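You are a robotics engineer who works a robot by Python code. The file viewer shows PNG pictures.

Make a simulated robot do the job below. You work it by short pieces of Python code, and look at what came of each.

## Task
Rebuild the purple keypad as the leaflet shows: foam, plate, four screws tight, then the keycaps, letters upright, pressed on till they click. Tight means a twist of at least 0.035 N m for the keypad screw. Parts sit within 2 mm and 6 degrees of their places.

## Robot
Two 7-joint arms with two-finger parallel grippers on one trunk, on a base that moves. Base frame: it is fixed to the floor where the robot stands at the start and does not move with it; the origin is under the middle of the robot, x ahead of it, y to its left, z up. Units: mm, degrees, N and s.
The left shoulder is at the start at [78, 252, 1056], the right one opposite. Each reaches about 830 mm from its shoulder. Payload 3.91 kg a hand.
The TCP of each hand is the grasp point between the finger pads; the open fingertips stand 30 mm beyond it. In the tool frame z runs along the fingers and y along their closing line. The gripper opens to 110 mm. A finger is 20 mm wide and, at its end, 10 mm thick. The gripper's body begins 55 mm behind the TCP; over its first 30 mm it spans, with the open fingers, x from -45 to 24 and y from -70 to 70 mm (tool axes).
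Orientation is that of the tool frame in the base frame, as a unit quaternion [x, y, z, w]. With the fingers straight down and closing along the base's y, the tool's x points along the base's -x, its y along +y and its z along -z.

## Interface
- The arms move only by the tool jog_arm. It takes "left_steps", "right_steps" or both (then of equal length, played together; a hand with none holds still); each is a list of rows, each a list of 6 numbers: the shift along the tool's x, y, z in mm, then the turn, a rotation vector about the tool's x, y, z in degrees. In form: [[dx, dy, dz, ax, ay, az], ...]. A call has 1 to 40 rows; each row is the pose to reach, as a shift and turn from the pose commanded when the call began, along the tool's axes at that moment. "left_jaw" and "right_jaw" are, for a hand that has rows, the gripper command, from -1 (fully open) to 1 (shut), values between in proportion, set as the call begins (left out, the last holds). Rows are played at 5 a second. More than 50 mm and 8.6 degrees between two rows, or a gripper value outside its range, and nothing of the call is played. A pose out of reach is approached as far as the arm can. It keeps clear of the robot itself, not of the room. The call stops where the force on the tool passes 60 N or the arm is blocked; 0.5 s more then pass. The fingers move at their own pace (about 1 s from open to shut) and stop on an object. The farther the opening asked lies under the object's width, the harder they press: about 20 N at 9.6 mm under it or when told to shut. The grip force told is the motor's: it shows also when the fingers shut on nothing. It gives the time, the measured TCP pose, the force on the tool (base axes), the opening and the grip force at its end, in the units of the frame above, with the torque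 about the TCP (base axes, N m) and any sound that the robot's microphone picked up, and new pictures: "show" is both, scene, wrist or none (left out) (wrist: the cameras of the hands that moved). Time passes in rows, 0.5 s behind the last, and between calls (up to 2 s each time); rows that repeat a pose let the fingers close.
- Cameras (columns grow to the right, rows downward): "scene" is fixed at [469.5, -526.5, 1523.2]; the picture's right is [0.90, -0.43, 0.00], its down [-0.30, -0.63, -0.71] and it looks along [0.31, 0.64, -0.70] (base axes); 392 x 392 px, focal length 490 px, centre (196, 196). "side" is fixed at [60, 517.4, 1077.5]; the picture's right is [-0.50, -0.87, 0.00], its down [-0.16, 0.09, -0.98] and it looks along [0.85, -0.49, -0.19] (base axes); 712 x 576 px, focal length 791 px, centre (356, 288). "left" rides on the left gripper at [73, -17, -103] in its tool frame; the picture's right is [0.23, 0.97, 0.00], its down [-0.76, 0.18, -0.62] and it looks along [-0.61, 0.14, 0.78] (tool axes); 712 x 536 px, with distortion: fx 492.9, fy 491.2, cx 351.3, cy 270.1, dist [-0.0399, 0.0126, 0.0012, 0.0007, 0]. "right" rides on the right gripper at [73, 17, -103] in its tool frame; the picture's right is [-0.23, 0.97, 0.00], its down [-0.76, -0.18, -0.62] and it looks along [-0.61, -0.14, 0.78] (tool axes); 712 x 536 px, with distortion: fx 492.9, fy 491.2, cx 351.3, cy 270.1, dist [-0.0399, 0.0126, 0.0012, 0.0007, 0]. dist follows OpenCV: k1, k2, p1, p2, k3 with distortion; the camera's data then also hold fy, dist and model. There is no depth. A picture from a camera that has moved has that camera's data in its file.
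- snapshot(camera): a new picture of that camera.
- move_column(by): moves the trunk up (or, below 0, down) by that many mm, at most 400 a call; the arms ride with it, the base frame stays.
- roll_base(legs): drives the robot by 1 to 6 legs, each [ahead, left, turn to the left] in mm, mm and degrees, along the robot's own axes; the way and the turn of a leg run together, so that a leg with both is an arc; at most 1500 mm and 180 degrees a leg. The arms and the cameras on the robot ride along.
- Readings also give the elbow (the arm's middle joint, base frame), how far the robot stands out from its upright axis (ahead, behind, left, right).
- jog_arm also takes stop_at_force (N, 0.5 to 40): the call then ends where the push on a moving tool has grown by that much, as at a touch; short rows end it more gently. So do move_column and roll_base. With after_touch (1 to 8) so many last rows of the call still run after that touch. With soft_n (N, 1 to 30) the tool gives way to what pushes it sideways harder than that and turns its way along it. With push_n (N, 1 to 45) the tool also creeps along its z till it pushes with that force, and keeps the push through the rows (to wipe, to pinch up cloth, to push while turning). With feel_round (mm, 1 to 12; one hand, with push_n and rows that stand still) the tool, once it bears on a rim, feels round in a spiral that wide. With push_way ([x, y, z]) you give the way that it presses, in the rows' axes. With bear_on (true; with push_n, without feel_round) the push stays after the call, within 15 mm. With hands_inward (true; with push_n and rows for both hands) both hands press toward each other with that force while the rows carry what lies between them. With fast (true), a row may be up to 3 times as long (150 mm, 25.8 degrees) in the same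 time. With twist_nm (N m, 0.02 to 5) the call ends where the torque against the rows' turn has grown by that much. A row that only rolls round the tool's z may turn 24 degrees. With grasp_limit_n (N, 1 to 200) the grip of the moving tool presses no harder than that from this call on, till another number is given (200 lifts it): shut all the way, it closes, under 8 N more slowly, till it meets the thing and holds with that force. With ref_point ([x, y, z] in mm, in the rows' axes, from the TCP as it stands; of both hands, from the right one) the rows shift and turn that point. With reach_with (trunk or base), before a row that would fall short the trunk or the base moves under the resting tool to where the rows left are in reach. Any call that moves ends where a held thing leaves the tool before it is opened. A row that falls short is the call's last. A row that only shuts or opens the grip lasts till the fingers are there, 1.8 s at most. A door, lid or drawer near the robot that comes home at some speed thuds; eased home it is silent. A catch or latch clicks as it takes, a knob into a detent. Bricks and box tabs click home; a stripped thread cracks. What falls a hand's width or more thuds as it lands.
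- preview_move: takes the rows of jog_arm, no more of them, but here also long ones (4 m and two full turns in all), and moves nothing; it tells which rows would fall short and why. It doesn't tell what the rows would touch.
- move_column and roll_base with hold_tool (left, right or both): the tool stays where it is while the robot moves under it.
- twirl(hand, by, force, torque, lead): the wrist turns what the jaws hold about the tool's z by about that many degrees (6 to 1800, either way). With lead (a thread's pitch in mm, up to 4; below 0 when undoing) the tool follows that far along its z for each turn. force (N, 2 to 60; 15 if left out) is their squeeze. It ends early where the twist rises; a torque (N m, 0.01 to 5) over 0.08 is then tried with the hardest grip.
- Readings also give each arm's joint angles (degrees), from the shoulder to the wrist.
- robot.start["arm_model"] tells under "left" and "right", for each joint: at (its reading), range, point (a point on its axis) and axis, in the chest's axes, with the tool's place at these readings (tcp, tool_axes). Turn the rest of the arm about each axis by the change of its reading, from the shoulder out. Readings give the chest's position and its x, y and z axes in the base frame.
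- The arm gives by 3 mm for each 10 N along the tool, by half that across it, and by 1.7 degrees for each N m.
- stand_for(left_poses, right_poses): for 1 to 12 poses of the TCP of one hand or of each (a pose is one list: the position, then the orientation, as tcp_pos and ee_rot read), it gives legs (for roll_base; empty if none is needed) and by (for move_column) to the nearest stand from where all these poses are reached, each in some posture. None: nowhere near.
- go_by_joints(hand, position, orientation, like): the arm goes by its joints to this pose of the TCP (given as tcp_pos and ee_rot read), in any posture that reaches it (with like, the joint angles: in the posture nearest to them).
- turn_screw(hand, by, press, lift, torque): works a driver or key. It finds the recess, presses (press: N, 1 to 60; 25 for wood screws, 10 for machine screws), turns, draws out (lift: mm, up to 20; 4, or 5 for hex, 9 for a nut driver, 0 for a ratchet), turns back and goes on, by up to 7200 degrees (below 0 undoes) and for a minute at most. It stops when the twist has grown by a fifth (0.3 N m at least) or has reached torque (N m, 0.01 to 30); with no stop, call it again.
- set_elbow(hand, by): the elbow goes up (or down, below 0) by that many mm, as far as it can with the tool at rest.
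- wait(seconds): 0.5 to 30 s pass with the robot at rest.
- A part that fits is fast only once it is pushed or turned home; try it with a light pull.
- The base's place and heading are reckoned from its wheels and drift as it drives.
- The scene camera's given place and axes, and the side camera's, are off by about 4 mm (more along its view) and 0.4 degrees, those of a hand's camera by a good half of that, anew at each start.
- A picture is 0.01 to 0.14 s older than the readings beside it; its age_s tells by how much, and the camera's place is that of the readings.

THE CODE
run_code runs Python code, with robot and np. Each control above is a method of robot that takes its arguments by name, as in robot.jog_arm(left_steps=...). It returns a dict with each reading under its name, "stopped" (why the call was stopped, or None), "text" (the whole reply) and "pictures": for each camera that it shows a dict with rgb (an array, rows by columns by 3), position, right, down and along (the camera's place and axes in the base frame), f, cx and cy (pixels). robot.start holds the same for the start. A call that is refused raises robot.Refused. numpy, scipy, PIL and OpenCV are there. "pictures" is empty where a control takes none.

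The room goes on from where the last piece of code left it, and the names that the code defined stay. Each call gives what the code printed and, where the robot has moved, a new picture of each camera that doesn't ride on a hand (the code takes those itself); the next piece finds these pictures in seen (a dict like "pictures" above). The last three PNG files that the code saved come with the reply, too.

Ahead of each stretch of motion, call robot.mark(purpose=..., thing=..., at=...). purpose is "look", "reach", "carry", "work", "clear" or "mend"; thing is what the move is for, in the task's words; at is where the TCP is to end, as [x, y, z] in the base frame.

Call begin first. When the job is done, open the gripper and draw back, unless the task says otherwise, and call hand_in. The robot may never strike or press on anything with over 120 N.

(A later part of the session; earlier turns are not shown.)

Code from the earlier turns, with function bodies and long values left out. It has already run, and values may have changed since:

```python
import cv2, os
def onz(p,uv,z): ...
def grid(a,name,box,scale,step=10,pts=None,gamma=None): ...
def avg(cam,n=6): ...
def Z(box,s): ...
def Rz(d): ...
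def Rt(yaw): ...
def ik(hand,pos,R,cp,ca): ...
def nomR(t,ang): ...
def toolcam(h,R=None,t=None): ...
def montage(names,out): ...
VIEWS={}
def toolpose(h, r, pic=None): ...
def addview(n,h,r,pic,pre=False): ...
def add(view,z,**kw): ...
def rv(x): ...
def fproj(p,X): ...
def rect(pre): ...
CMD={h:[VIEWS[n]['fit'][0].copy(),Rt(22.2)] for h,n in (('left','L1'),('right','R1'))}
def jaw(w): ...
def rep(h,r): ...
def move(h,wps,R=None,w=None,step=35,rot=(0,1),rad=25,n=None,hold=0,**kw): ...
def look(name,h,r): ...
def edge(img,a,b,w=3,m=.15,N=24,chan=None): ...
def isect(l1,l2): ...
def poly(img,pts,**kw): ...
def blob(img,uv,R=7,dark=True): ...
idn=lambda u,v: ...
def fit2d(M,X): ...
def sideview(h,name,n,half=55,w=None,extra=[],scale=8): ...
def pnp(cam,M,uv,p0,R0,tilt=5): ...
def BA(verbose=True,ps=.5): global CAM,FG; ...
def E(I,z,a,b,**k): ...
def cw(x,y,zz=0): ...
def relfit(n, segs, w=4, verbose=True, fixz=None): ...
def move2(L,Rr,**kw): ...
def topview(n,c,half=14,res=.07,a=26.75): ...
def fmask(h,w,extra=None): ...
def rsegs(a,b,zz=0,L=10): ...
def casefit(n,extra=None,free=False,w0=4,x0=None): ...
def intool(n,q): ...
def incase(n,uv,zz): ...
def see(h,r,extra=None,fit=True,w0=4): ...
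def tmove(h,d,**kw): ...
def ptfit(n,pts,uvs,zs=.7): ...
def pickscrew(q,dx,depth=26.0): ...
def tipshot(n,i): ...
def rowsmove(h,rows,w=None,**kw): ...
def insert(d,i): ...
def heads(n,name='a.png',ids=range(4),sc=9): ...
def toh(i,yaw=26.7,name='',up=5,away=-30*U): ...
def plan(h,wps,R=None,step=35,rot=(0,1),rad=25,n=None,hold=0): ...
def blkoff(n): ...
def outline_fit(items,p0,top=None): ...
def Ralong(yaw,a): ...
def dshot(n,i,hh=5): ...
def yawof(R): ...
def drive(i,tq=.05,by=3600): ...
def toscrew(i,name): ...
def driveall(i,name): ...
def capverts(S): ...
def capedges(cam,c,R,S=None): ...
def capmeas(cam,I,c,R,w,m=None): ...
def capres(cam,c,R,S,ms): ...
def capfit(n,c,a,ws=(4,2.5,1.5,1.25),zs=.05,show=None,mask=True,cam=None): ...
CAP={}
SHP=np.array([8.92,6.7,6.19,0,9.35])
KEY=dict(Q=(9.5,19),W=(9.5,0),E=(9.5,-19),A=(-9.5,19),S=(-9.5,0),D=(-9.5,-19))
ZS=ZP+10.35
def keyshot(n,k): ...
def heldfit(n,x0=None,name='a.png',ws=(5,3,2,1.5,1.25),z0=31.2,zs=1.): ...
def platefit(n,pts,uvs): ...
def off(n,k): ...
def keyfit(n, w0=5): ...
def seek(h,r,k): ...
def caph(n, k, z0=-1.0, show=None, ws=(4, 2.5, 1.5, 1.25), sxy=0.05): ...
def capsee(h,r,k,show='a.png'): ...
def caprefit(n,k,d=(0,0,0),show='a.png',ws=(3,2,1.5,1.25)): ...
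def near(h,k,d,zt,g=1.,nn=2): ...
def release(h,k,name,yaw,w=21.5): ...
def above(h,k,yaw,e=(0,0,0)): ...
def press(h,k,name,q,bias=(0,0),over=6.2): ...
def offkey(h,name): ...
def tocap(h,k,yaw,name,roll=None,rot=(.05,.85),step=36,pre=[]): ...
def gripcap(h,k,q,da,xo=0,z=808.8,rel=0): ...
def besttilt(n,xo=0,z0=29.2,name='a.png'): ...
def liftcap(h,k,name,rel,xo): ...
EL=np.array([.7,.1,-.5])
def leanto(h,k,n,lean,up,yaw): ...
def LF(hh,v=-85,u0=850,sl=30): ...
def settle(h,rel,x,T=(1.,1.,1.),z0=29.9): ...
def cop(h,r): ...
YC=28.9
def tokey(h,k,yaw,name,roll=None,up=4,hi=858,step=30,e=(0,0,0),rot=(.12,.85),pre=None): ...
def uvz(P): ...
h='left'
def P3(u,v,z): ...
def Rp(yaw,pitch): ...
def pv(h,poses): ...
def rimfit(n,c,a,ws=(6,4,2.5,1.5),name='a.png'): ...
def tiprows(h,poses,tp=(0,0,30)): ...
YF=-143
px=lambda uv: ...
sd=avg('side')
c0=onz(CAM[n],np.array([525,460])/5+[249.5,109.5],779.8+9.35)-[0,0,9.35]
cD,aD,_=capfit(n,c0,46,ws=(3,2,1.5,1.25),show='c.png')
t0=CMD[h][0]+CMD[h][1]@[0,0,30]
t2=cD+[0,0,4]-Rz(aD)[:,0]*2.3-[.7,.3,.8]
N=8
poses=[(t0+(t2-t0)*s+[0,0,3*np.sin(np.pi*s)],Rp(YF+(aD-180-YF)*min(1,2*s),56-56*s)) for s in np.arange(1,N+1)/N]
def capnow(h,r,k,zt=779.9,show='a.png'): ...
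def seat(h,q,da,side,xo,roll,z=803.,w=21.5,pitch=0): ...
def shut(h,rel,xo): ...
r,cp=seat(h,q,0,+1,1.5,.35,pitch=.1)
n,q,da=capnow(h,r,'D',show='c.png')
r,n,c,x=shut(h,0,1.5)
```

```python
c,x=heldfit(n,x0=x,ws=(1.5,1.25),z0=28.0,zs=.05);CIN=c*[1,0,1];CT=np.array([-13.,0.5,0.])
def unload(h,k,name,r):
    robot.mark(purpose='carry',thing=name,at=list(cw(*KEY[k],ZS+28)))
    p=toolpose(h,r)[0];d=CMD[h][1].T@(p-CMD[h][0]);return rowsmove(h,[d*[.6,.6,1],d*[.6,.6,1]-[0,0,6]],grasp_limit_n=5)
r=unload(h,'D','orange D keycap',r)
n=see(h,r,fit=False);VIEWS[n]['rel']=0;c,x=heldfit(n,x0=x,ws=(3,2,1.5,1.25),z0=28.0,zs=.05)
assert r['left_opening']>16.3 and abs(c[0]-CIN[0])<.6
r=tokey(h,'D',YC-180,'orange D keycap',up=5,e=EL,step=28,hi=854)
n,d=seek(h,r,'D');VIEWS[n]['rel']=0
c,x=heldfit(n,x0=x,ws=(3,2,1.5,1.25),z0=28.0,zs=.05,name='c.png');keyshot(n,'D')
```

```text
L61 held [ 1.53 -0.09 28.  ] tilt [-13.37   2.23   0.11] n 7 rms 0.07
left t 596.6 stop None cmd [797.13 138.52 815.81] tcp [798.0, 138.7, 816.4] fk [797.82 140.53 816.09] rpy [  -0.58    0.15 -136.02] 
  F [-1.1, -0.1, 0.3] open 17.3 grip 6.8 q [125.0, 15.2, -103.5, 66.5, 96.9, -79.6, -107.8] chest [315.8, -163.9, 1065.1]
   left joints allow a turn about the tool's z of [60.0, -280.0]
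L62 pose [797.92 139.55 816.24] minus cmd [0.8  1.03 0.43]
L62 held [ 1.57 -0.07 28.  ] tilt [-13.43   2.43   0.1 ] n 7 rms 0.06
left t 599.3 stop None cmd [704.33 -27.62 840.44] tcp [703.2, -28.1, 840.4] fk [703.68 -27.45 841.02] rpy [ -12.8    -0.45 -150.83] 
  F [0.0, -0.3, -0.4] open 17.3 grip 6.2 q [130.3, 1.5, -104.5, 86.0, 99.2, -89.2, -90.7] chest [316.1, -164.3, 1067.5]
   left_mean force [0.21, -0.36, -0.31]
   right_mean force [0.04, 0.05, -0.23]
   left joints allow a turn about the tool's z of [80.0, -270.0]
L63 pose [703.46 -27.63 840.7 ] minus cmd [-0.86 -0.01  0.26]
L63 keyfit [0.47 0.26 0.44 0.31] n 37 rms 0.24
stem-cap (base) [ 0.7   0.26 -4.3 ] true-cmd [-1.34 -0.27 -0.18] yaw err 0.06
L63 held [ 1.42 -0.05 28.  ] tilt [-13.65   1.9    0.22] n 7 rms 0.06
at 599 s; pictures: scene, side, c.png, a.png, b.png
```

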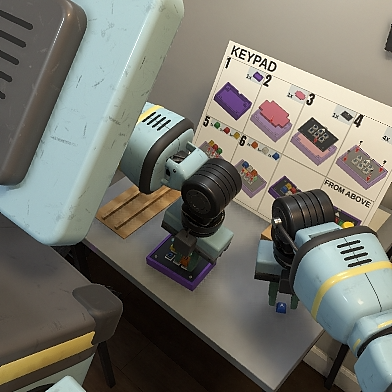

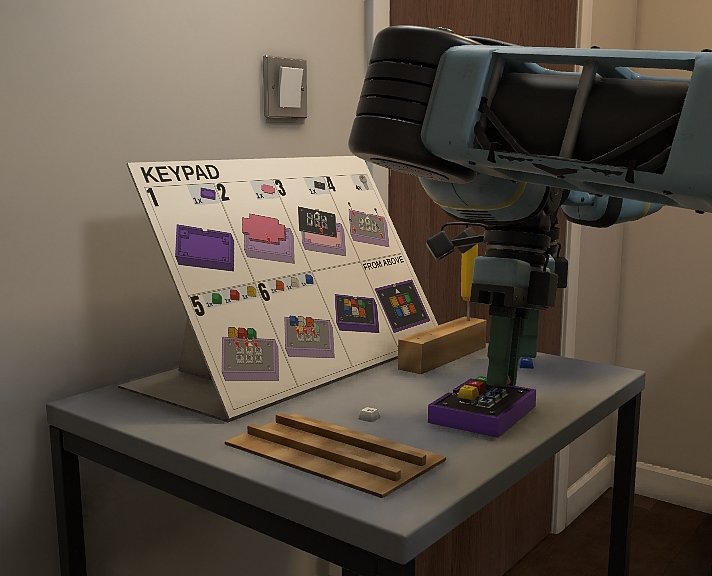

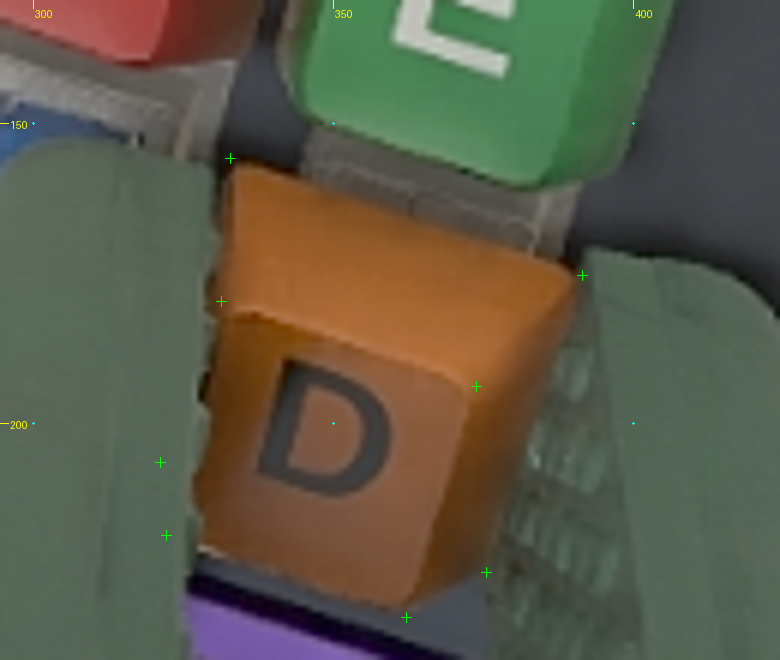

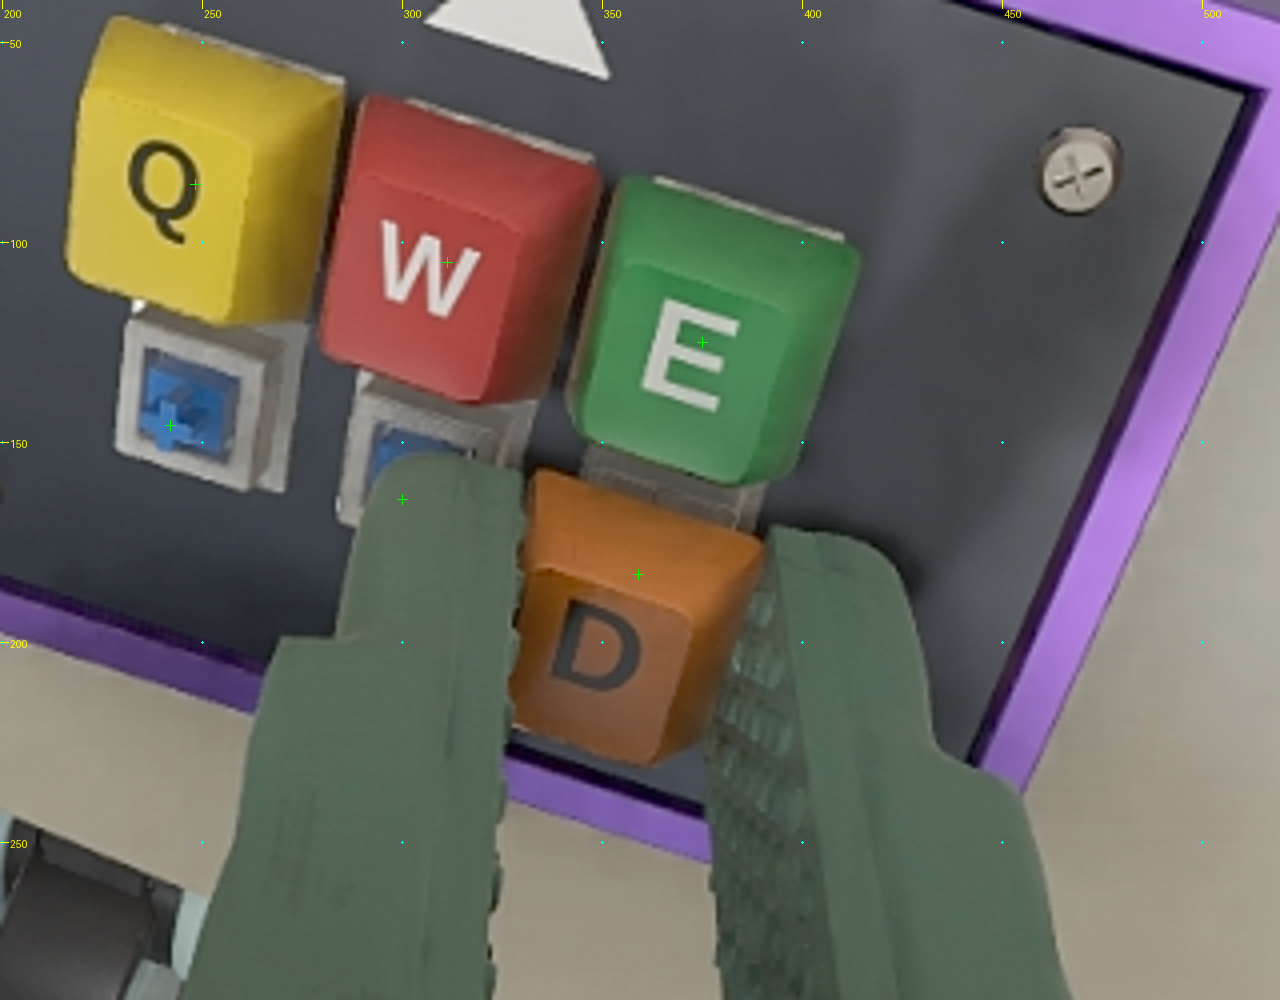

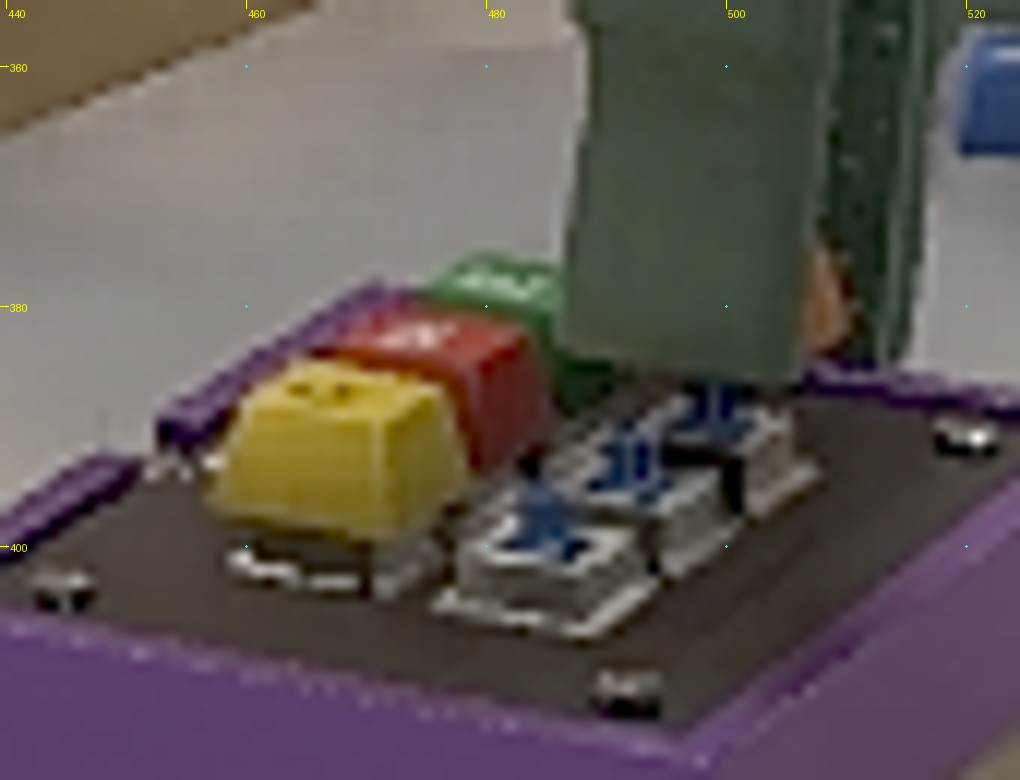

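```python
CIN=np.array([1.42,0,28.]);d=off(n,'D')
r,n,d=near(h,'D',d,.6,.7)
if np.linalg.norm(d[:2])>.4 or d[2]<-.3: r,n,d=near(h,'D',d,-.8,.7)
keyshot(n,'D')
```

```text
stem-cap (base) [ 0.8   0.31 -4.3 ] true-cmd [-1.34 -0.27 -0.18] yaw err 0.06
left t 600.0 stop None cmd [704.89 -27.4  836.74] tcp [703.8, -27.5, 836.0] fk [704.74 -26.67 837.47] rpy [ -12.9    -0.46 -150.85] 
  F [0.7, 0.5, 0.4] open 17.3 grip 6.5 q [129.9, 1.4, -104.7, 85.6, 98.9, -89.1, -91.0] chest [316.1, -164.3, 1067.5]
   left joints allow a turn about the tool's z of [80.0, -270.0]
L64 pose [704.47 -26.97 836.79] minus cmd [-0.41  0.43  0.05]
L64 keyfit [ 0.19  0.56 -0.6   0.26] n 36 rms 0.26
stem-cap (base) [-0.49 -0.09 -1.45] true-cmd [-0.6  -0.13  0.66] yaw err 0.08
left t 600.8 stop None cmd [704.55 -27.46 834.49] tcp [705.4, -27.1, 835.4] fk [705.57 -27.08 835.09] rpy [ -12.9    -0.46 -150.83] 
  F [-1.0, -0.4, 0.5] open 17.3 grip 6.0 q [129.6, 1.2, -104.8, 85.2, 98.7, -89.0, -91.1] chest [315.9, -164.3, 1067.5]
   left joints allow a turn about the tool's z of [80.0, -270.0]
L65 pose [705.59 -26.99 835.13] minus cmd [1.04 0.47 0.64]
L65 keyfit [0.91 0.89 0.24 0.26] n 35 rms 0.27
stem-cap (base) [-0.87  0.26  1.05] true-cmd [ 0.13 -0.42  0.41] yaw err 0.11
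at 601 s; pictures: scene, side, a.png, b.png
```

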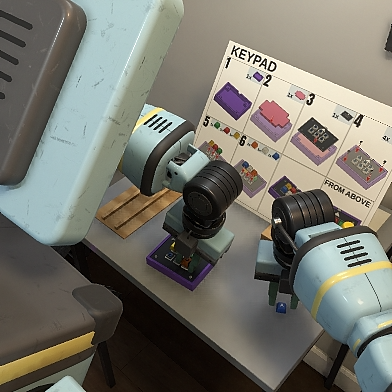

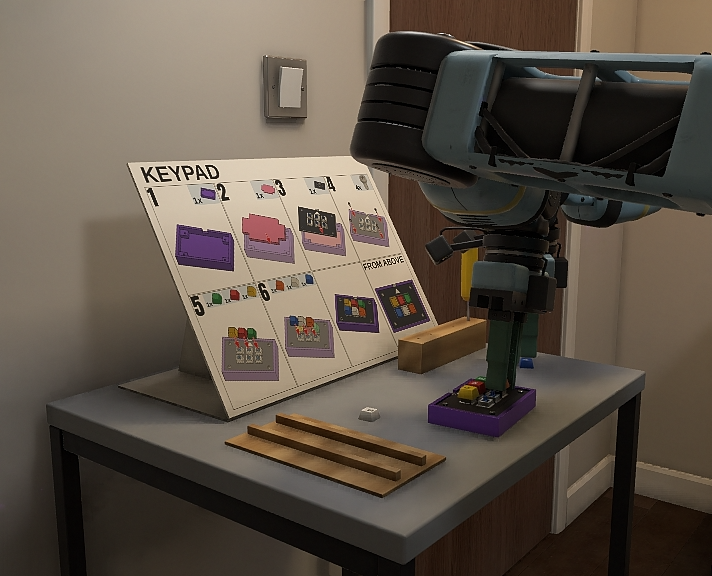

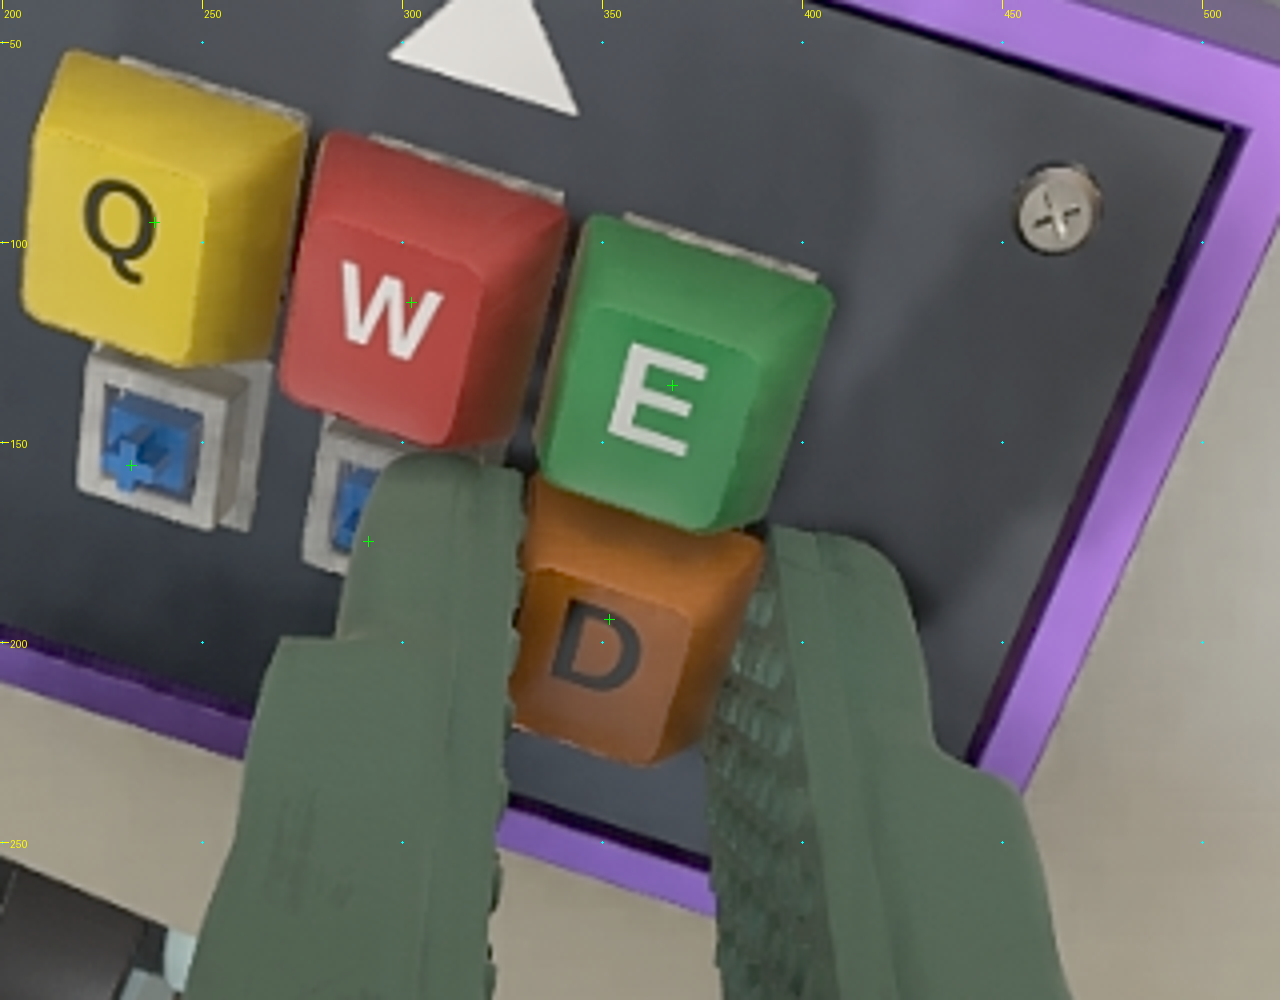

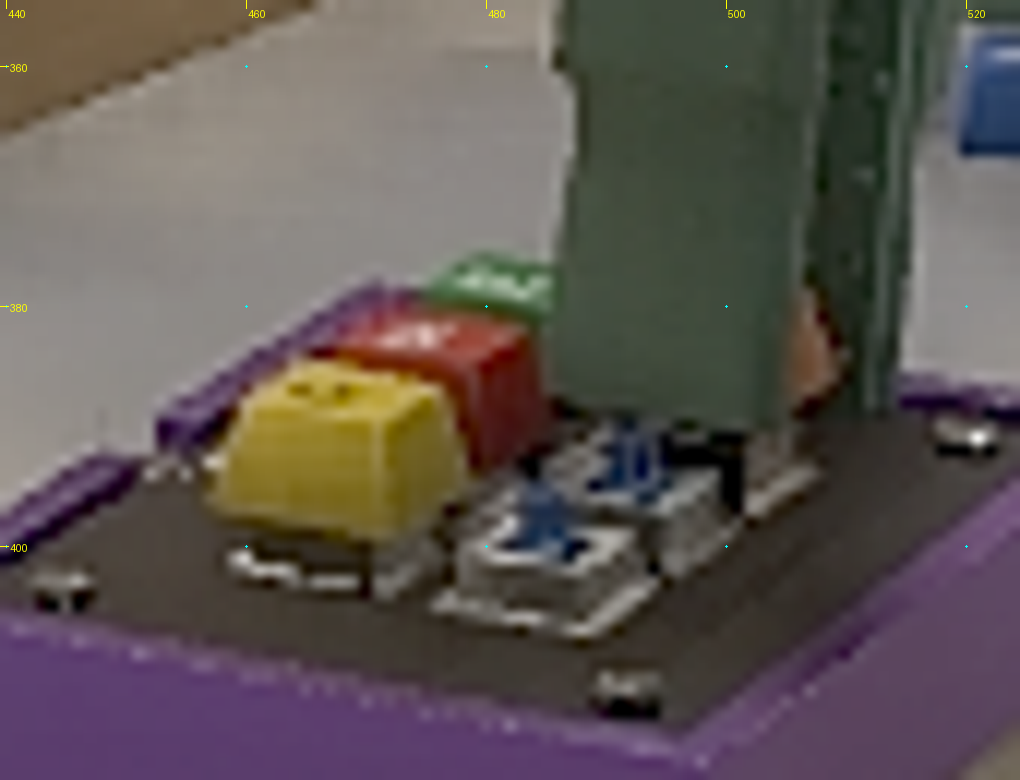

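```python
r=move(h,[CMD[h][0]+[d[0],d[1],.2]],n=1,hold=1);n,d=seek(h,r,'D')
if np.linalg.norm(d[:2])<.55:
    r,n=release(h,'D','orange D keycap',YC-180,w=21)
    r,n,q=above(h,'D',YC-180,(.6,.1,-.7))
else: keyshot(n,'D')
```

```text
left t 601.3 stop None cmd [703.68 -27.2  834.69] tcp [705.1, -27.1, 835.3] fk [704.92 -26.87 834.94] rpy [ -12.91   -0.48 -150.82] 
  F [-1.1, 0.5, 0.8] open 17.3 grip 6.2 q [129.6, 1.3, -104.8, 85.4, 98.7, -89.0, -91.0] chest [316.0, -164.3, 1067.5]
   left joints allow a turn about the tool's z of [80.0, -270.0]
L66 pose [705.16 -26.92 835.02] minus cmd [1.48 0.29 0.33]
L66 keyfit [0.67 0.97 0.57 0.3 ] n 35 rms 0.26
stem-cap (base) [-0.67  0.26  1.49] true-cmd [ 0.82 -0.68 -0.24] yaw err 0.07
at 601 s; pictures: scene, side, a.png, b.png
```

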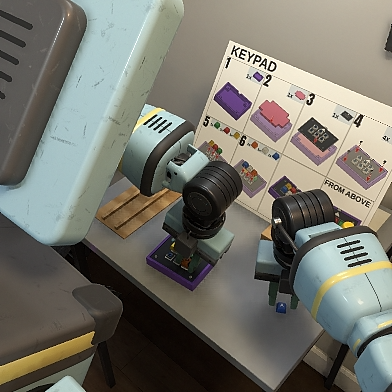

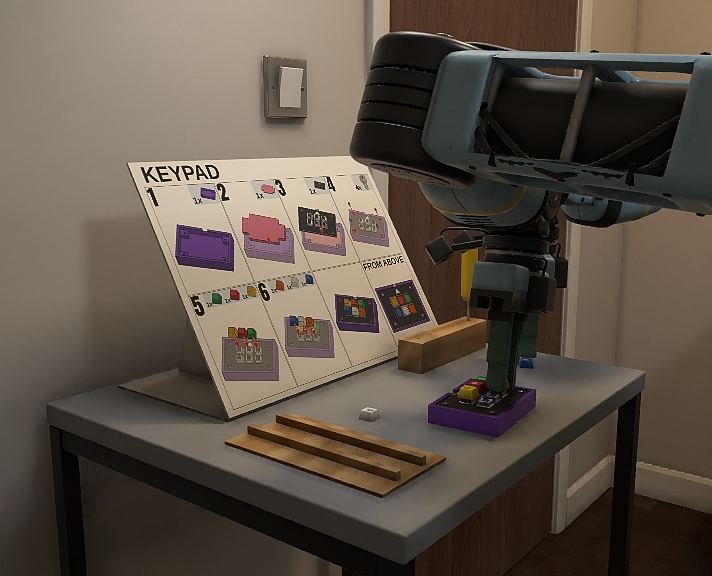

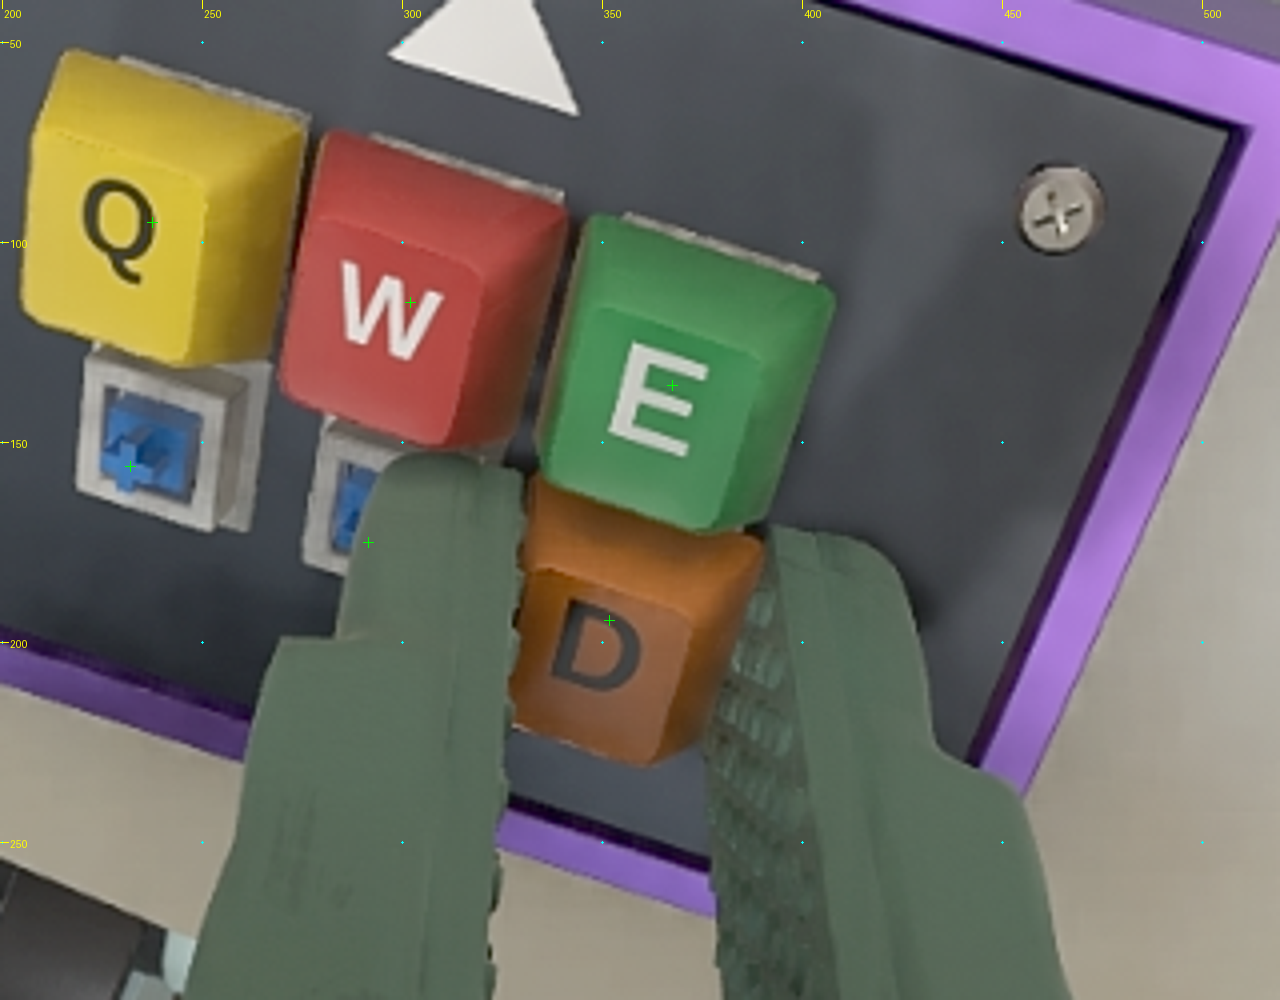

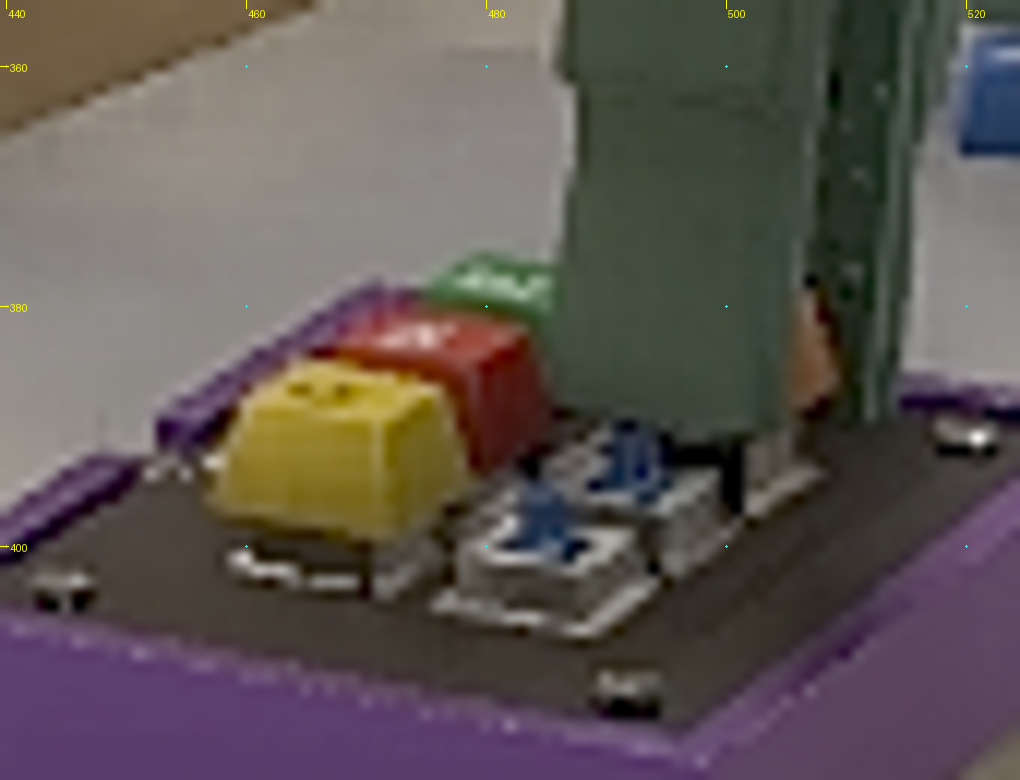

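```python
r=move(h,[CMD[h][0]+[d[0]*.8,d[1]*.8,.2]],n=1,hold=1);n,d=seek(h,r,'D')
if np.linalg.norm(d[:2])<.7:
    r,n=release(h,'D','orange D keycap',YC-180,w=21)
    r,n,q=above(h,'D',YC-180,(.6,.3,-.5))
else: keyshot(n,'D')
```

```text
left t 601.8 stop None cmd [703.14 -26.99 834.89] tcp [704.2, -27.2, 836.0] fk [704.01 -26.65 835.92] rpy [ -12.82   -0.48 -150.83] 
  F [0.6, -0.3, -0.4] open 17.3 grip 6.2 q [129.7, 1.5, -104.7, 85.8, 98.7, -89.0, -90.8] chest [316.1, -164.3, 1067.5]
   left joints allow a turn about the tool's z of [80.0, -270.0]
L67 pose [704.42 -26.99 836.01] minus cmd [1.27 0.   1.12]
L67 keyfit [0.76 0.38 0.31 0.33] n 36 rms 0.27
stem-cap (base) [ 0.16 -0.21  0.26] true-cmd [ 0.52 -0.38  0.81] yaw err 0.04
left t 602.8 stop None cmd [703.14 -26.99 834.89] tcp [704.2, -27.3, 836.0] fk [704.01 -26.65 835.92] rpy [ -12.82   -0.48 -150.83] 
  F [0.0, -0.7, 0.7] open 22.8 grip 0.0 q [129.7, 1.5, -104.7, 85.8, 98.7, -89.0, -90.8] chest [316.1, -164.3, 1067.5]
   left_mean force [0.01, 0.1, -0.31]
   right_mean force [-0.04, 0.11, -0.12]
   left joints allow a turn about the tool's z of [80.0, -270.0]
L68 pose [704.45 -27.03 836.01] minus cmd [ 1.31 -0.03  1.12]
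L68 keyfit [0.77 0.32 0.32 0.31] n 36 rms 0.27
L68 D lower edge over stem top -1.42 xy [-0.    0.25] yaw 0.6 n 12 rms 0.55
L68 D lower edge over stem top -4.05 xy [-1.44  0.64] yaw 0.1 n 12 rms 0.38
left t 603.9 stop None cmd [702.31 -21.28 850.89] tcp [703.2, -20.6, 852.6] fk [702.61 -21.03 851.92] rpy [   0.22   -0.02 -150.83] 
  F [-0.4, -0.2, 0.1] open 20.1 grip 0.0 q [129.1, 10.8, -100.1, 95.3, 95.6, -80.4, -89.6] chest [316.1, -164.4, 1067.5]
   left joints allow a turn about the tool's z of [80.0, -290.0]
L69 pose [702.97 -20.9  852.  ] minus cmd [0.66 0.38 1.12]
L69 keyfit [1.02 0.53 0.13 0.31] n 40 rms 0.39
L69 D lower edge over stem top -1.83 xy [-0.05  0.19] yaw -0.5 n 10 rms 0.51
L69 D lower edge over stem top -2.41 xy [-0.47  0.39] yaw -1.1 n 9 rms 0.3
key in tool [-0.17 -0.07 33.88]
at 604 s; pictures: scene, side, c.png, a.png, b.png
```

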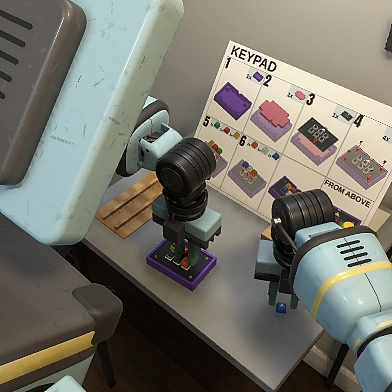

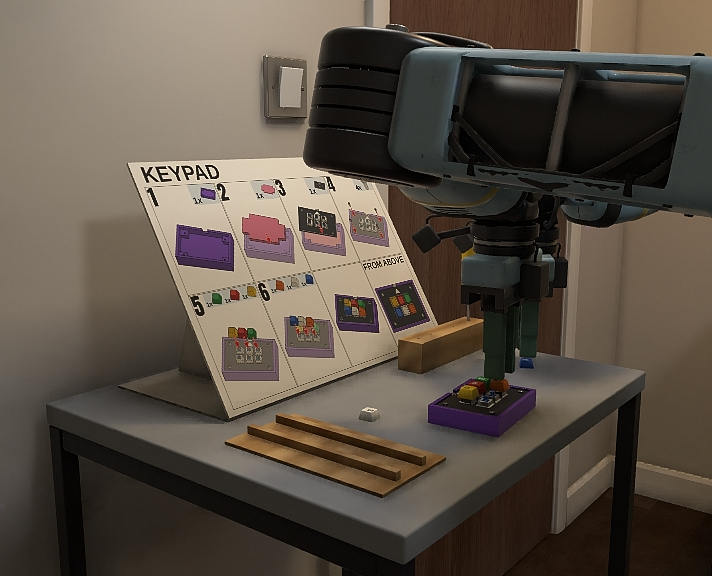

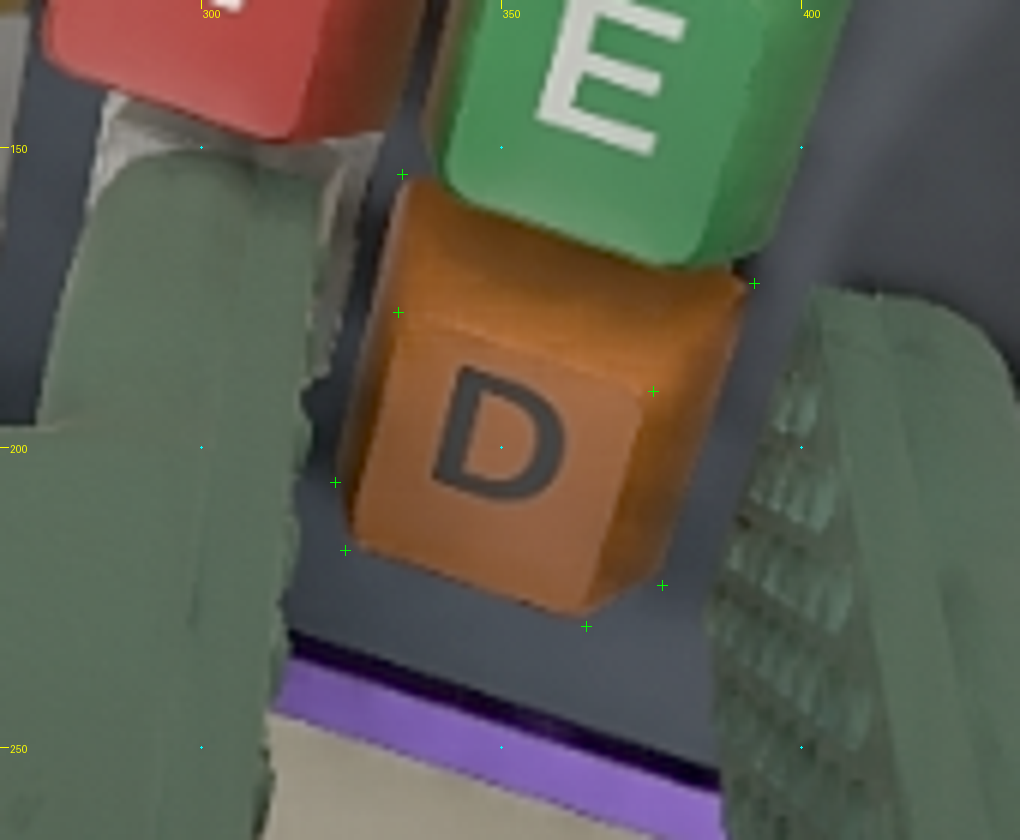

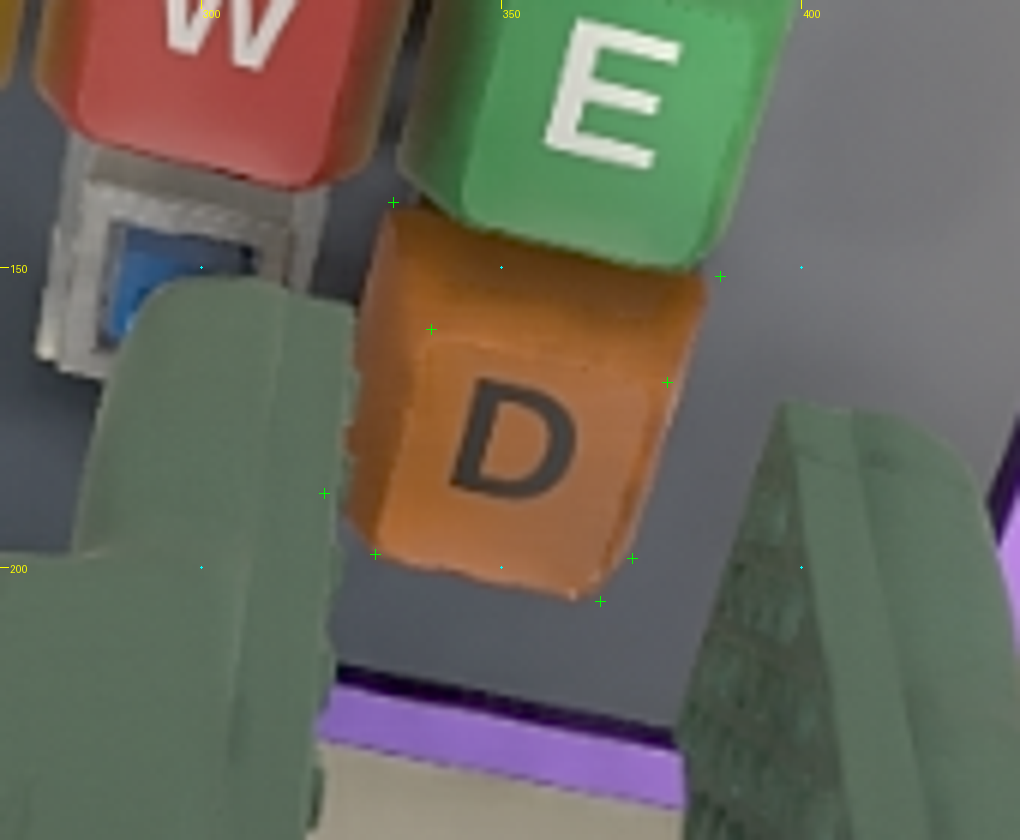

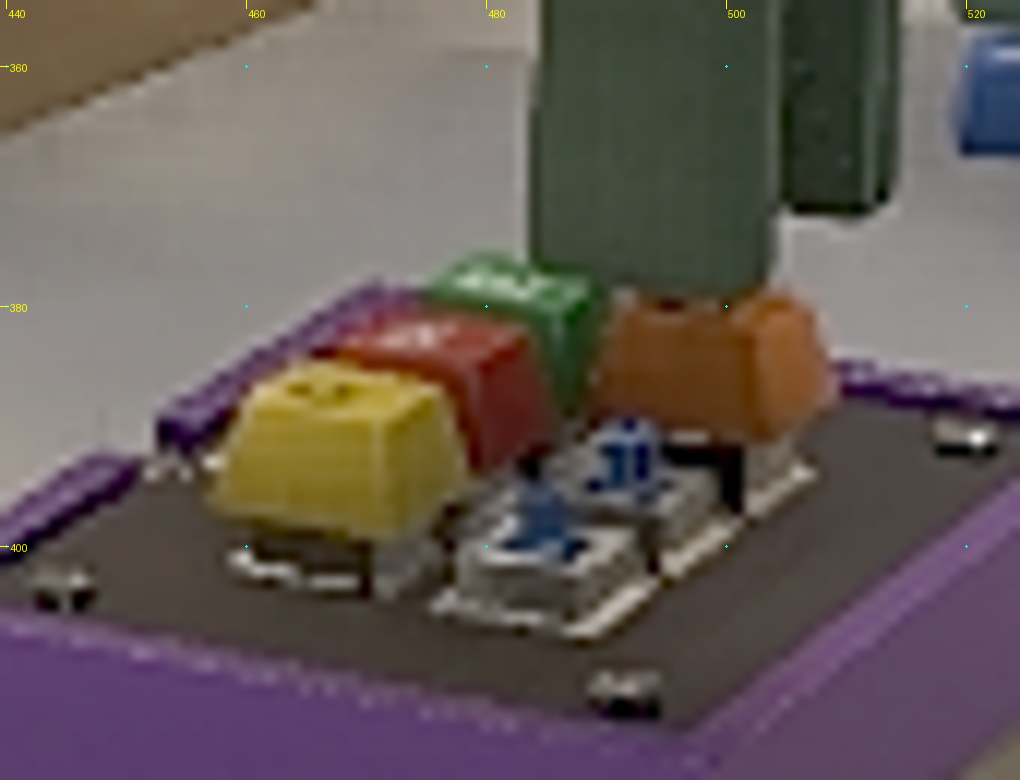

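```python
r,n=press(h,'D','orange D keycap',q,(-1.2,0),over=5.8)
```

```text
left t 604.6 stop None cmd [701.11 -21.88 850.89] tcp [702.0, -21.5, 853.7] fk [702.28 -21.04 853.13] rpy [   0.27    0.01 -150.84] 
  F [-0.9, 0.1, 0.1] open 0.0 grip 7.7 q [129.2, 10.9, -100.0, 95.5, 95.6, -80.4, -89.5] chest [316.1, -164.3, 1067.5]
   left joints allow a turn about the tool's z of [80.0, -290.0]
left t 606.5 stop None cmd [701.11 -21.88 833.8 ] tcp [702.0, -21.8, 839.5] fk [702.98 -21.33 839.69] rpy [   0.39    0.17 -150.87] 
  F [-2.8, 0.5, 13.1] open 0.0 grip 8.1 q [128.6, 10.6, -101.6, 95.2, 94.9, -78.7, -89.5] chest [315.7, -164.9, 1066.8]
   left joints allow a turn about the tool's z of [80.0, -280.0]
   heard snap, click
L70 pose [702.4  -21.32 839.93] minus cmd [1.29 0.55 6.12]
L70 keyfit [ 0.86  0.46 -0.77  0.14] n 44 rms 0.44
key in tool [ 0.22 -0.23 22.71]
at 607 s; pictures: scene, side, a.png, b.png
```

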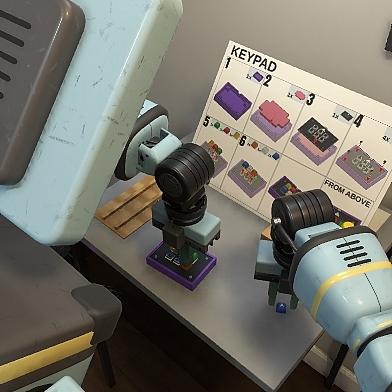

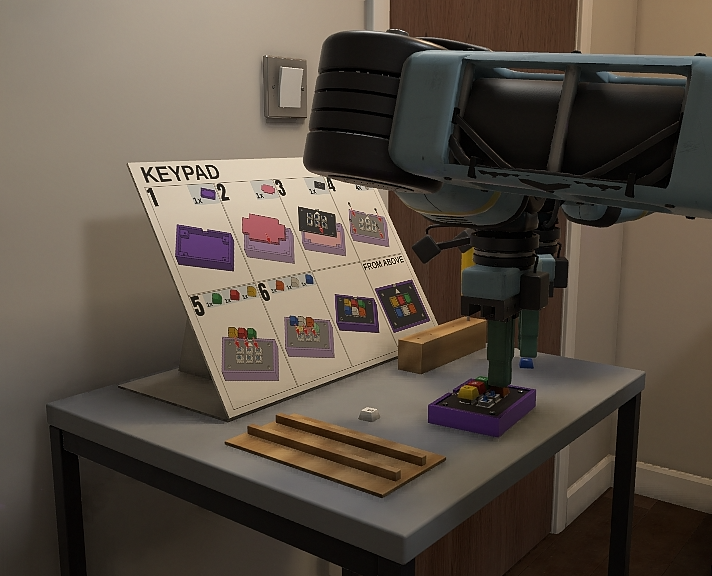

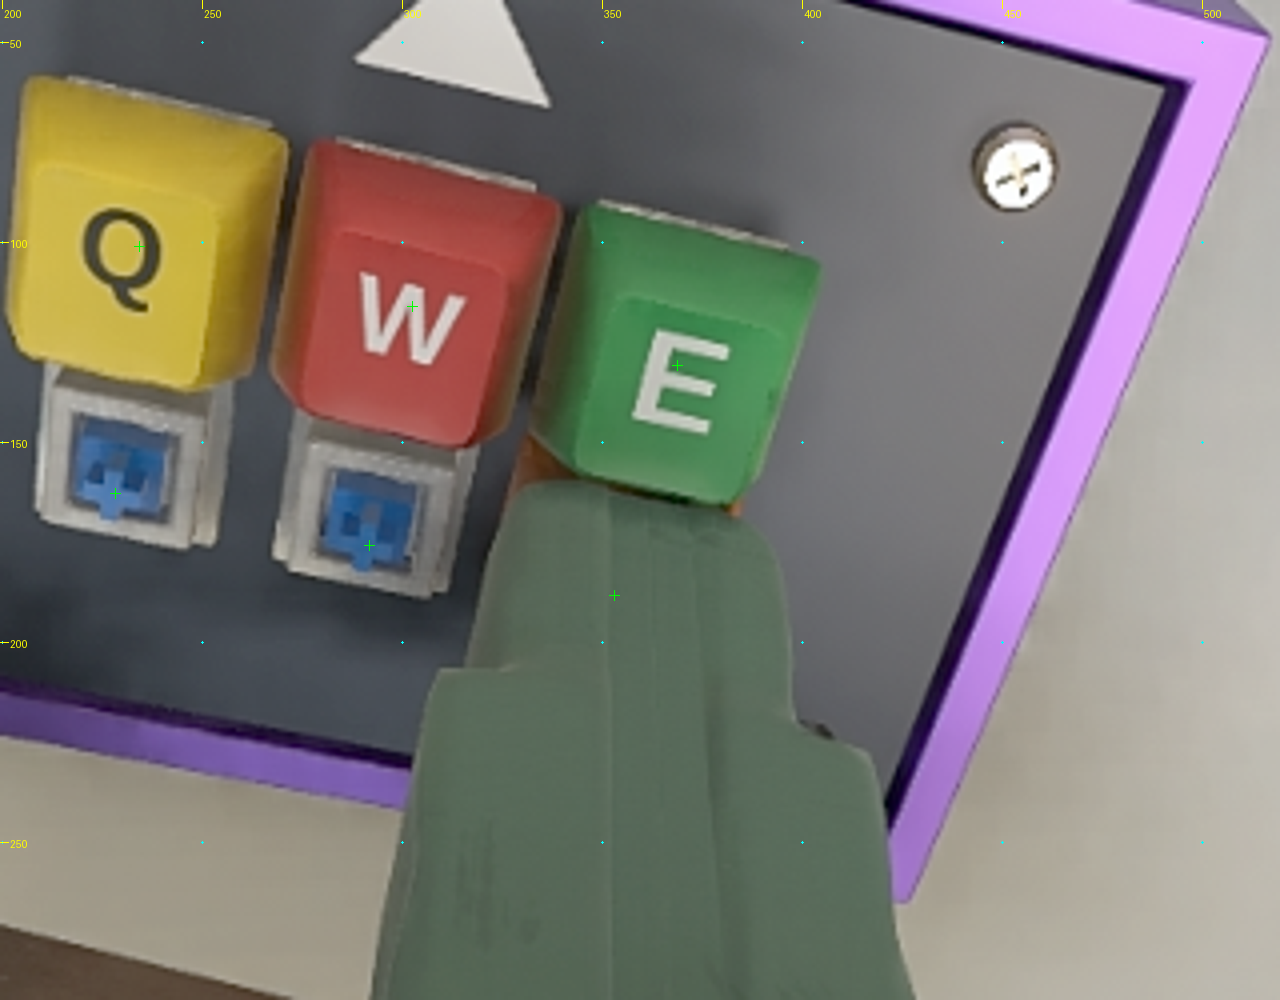

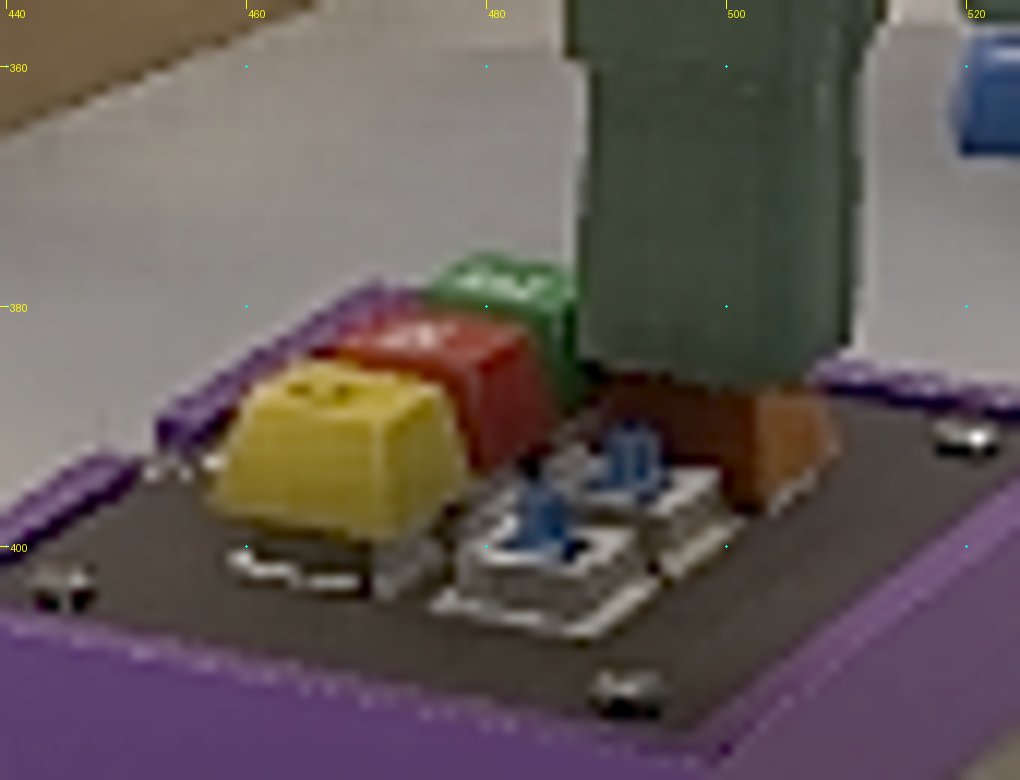

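```python
r=offkey(h,'orange D keycap');grid(avg('side')['rgb'],'b.png',(440,355,525,420),12,step=20,gamma=.6)
WL=P3(765,-72,95)
rows,_,_=plan('left',[WL,CAP['S'][0]+[0,0,30]],-269.8,n=34);print(robot.preview_move(left_steps=rows)['text'][:300])
nA,qA,daA=capnow('right',r,'A',zt=780.4)
gA=CMD['right'][0]+CMD['right'][1]@[qA[0]-1.5,qA[1]+.7,0];gA[2]=814.5
robot.mark(purpose='reach',thing='blue A keycap (right hand); the left hand makes room and turns toward the white S',at=list(gA-[0,0,4]))
r=move2(dict(wps=[WL],R=-165,step=35),dict(wps=[gA],R=Rt(CAP['A'][1]+180),n=4,delay=15))
h='right';n,q,da=capnow(h,r,'A',zt=780.4)
```

```text
left t 607.3 stop None cmd [701.11 -21.88 857.8 ] tcp [702.7, -21.5, 858.1] fk [702.34 -20.64 857.82] rpy [   0.28    0.   -150.77] 
  F [0.7, -0.4, -0.1] open 0.0 grip 7.5 q [129.8, 10.9, -100.0, 95.4, 96.4, -80.5, -89.7] chest [316.0, -164.1, 1067.7]
   left joints allow a turn about the tool's z of [80.0, -290.0]
every row is in reach
R68 pose [ 820.48 -163.5   827.9 ] minus cmd [-0.15  0.26  0.2 ]
R68 cap [ 820.38 -163.37  780.4 ] 53.5 n 12 rms 0.22
R68 cap [ 821.45 -164.15  780.41] 50.1 n 12 rms 0.48
R68 cap [ 820.38 -163.37  780.4 ] 53.5 n 12 rms 0.22
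R68 cap [ 820.38 -163.37  780.4 ] 53.5 n 12 rms 0.22
R68 cap [ 820.38 -163.37  780.4 ] 53.5 n 12 rms 0.22
R68 cap [ 820.38 -163.37  780.39] 53.5 n 12 rms 0.22
cap in tool [ 0.09 -0.19 47.5 ] dyaw -0.16477713020495344
left t 611.6 stop None cmd [736.27 219.82 874.9 ] tcp [737.0, 220.3, 874.8] fk [736.74 220.69 875.89] rpy [-0.41 -0.08 14.19] 
  F [0.2, 0.5, 0.2] open 0.0 grip 8.0 q [136.0, 31.8, -109.6, 82.5, 103.3, -79.1, 39.5] chest [316.3, -165.4, 1067.4]
   left joints allow a turn about the tool's z of [210.0, -140.0]
   right joints allow a turn about the tool's z of [140.0, -200.0]
right t 611.6 stop None cmd [ 820.2 -165.2  814.5] tcp [820.7, -165.6, 814.6] fk [ 821.26 -166.13  815.01] rpy [   0.02   -0.09 -126.31] 
  F [0.3, 0.3, 0.2] open 26.1 grip 0.0 q [113.1, 39.9, -86.0, 100.1, -97.6, 89.3, 28.6] chest [316.3, -165.4, 1067.4]
   left joints allow a turn about the tool's z of [210.0, -140.0]
   right joints allow a turn about the tool's z of [140.0, -200.0]
R69 pose [ 820.29 -165.65  814.84] minus cmd [ 0.09 -0.45  0.34]
R69 cap [ 820.68 -164.13  780.4 ] 53.8 n 12 rms 0.42
R69 cap [ 820.68 -164.13  780.4 ] 53.8 n 12 rms 0.42
R69 cap [ 819.29 -163.28  780.4 ] 63.6 n 12 rms 0.54
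R69 cap [ 820.67 -164.12  780.4 ] 53.9 n 12 rms 0.4
R69 cap [ 820.68 -164.13  780.4 ] 53.8 n 12 rms 0.42
R69 cap [ 820.67 -164.13  780.39] 53.8 n 12 rms 0.42
cap in tool [ 1.51 -0.6  34.44] dyaw 0.13807636419423375
at 612 s; pictures: scene, side, b.png, a.png
```

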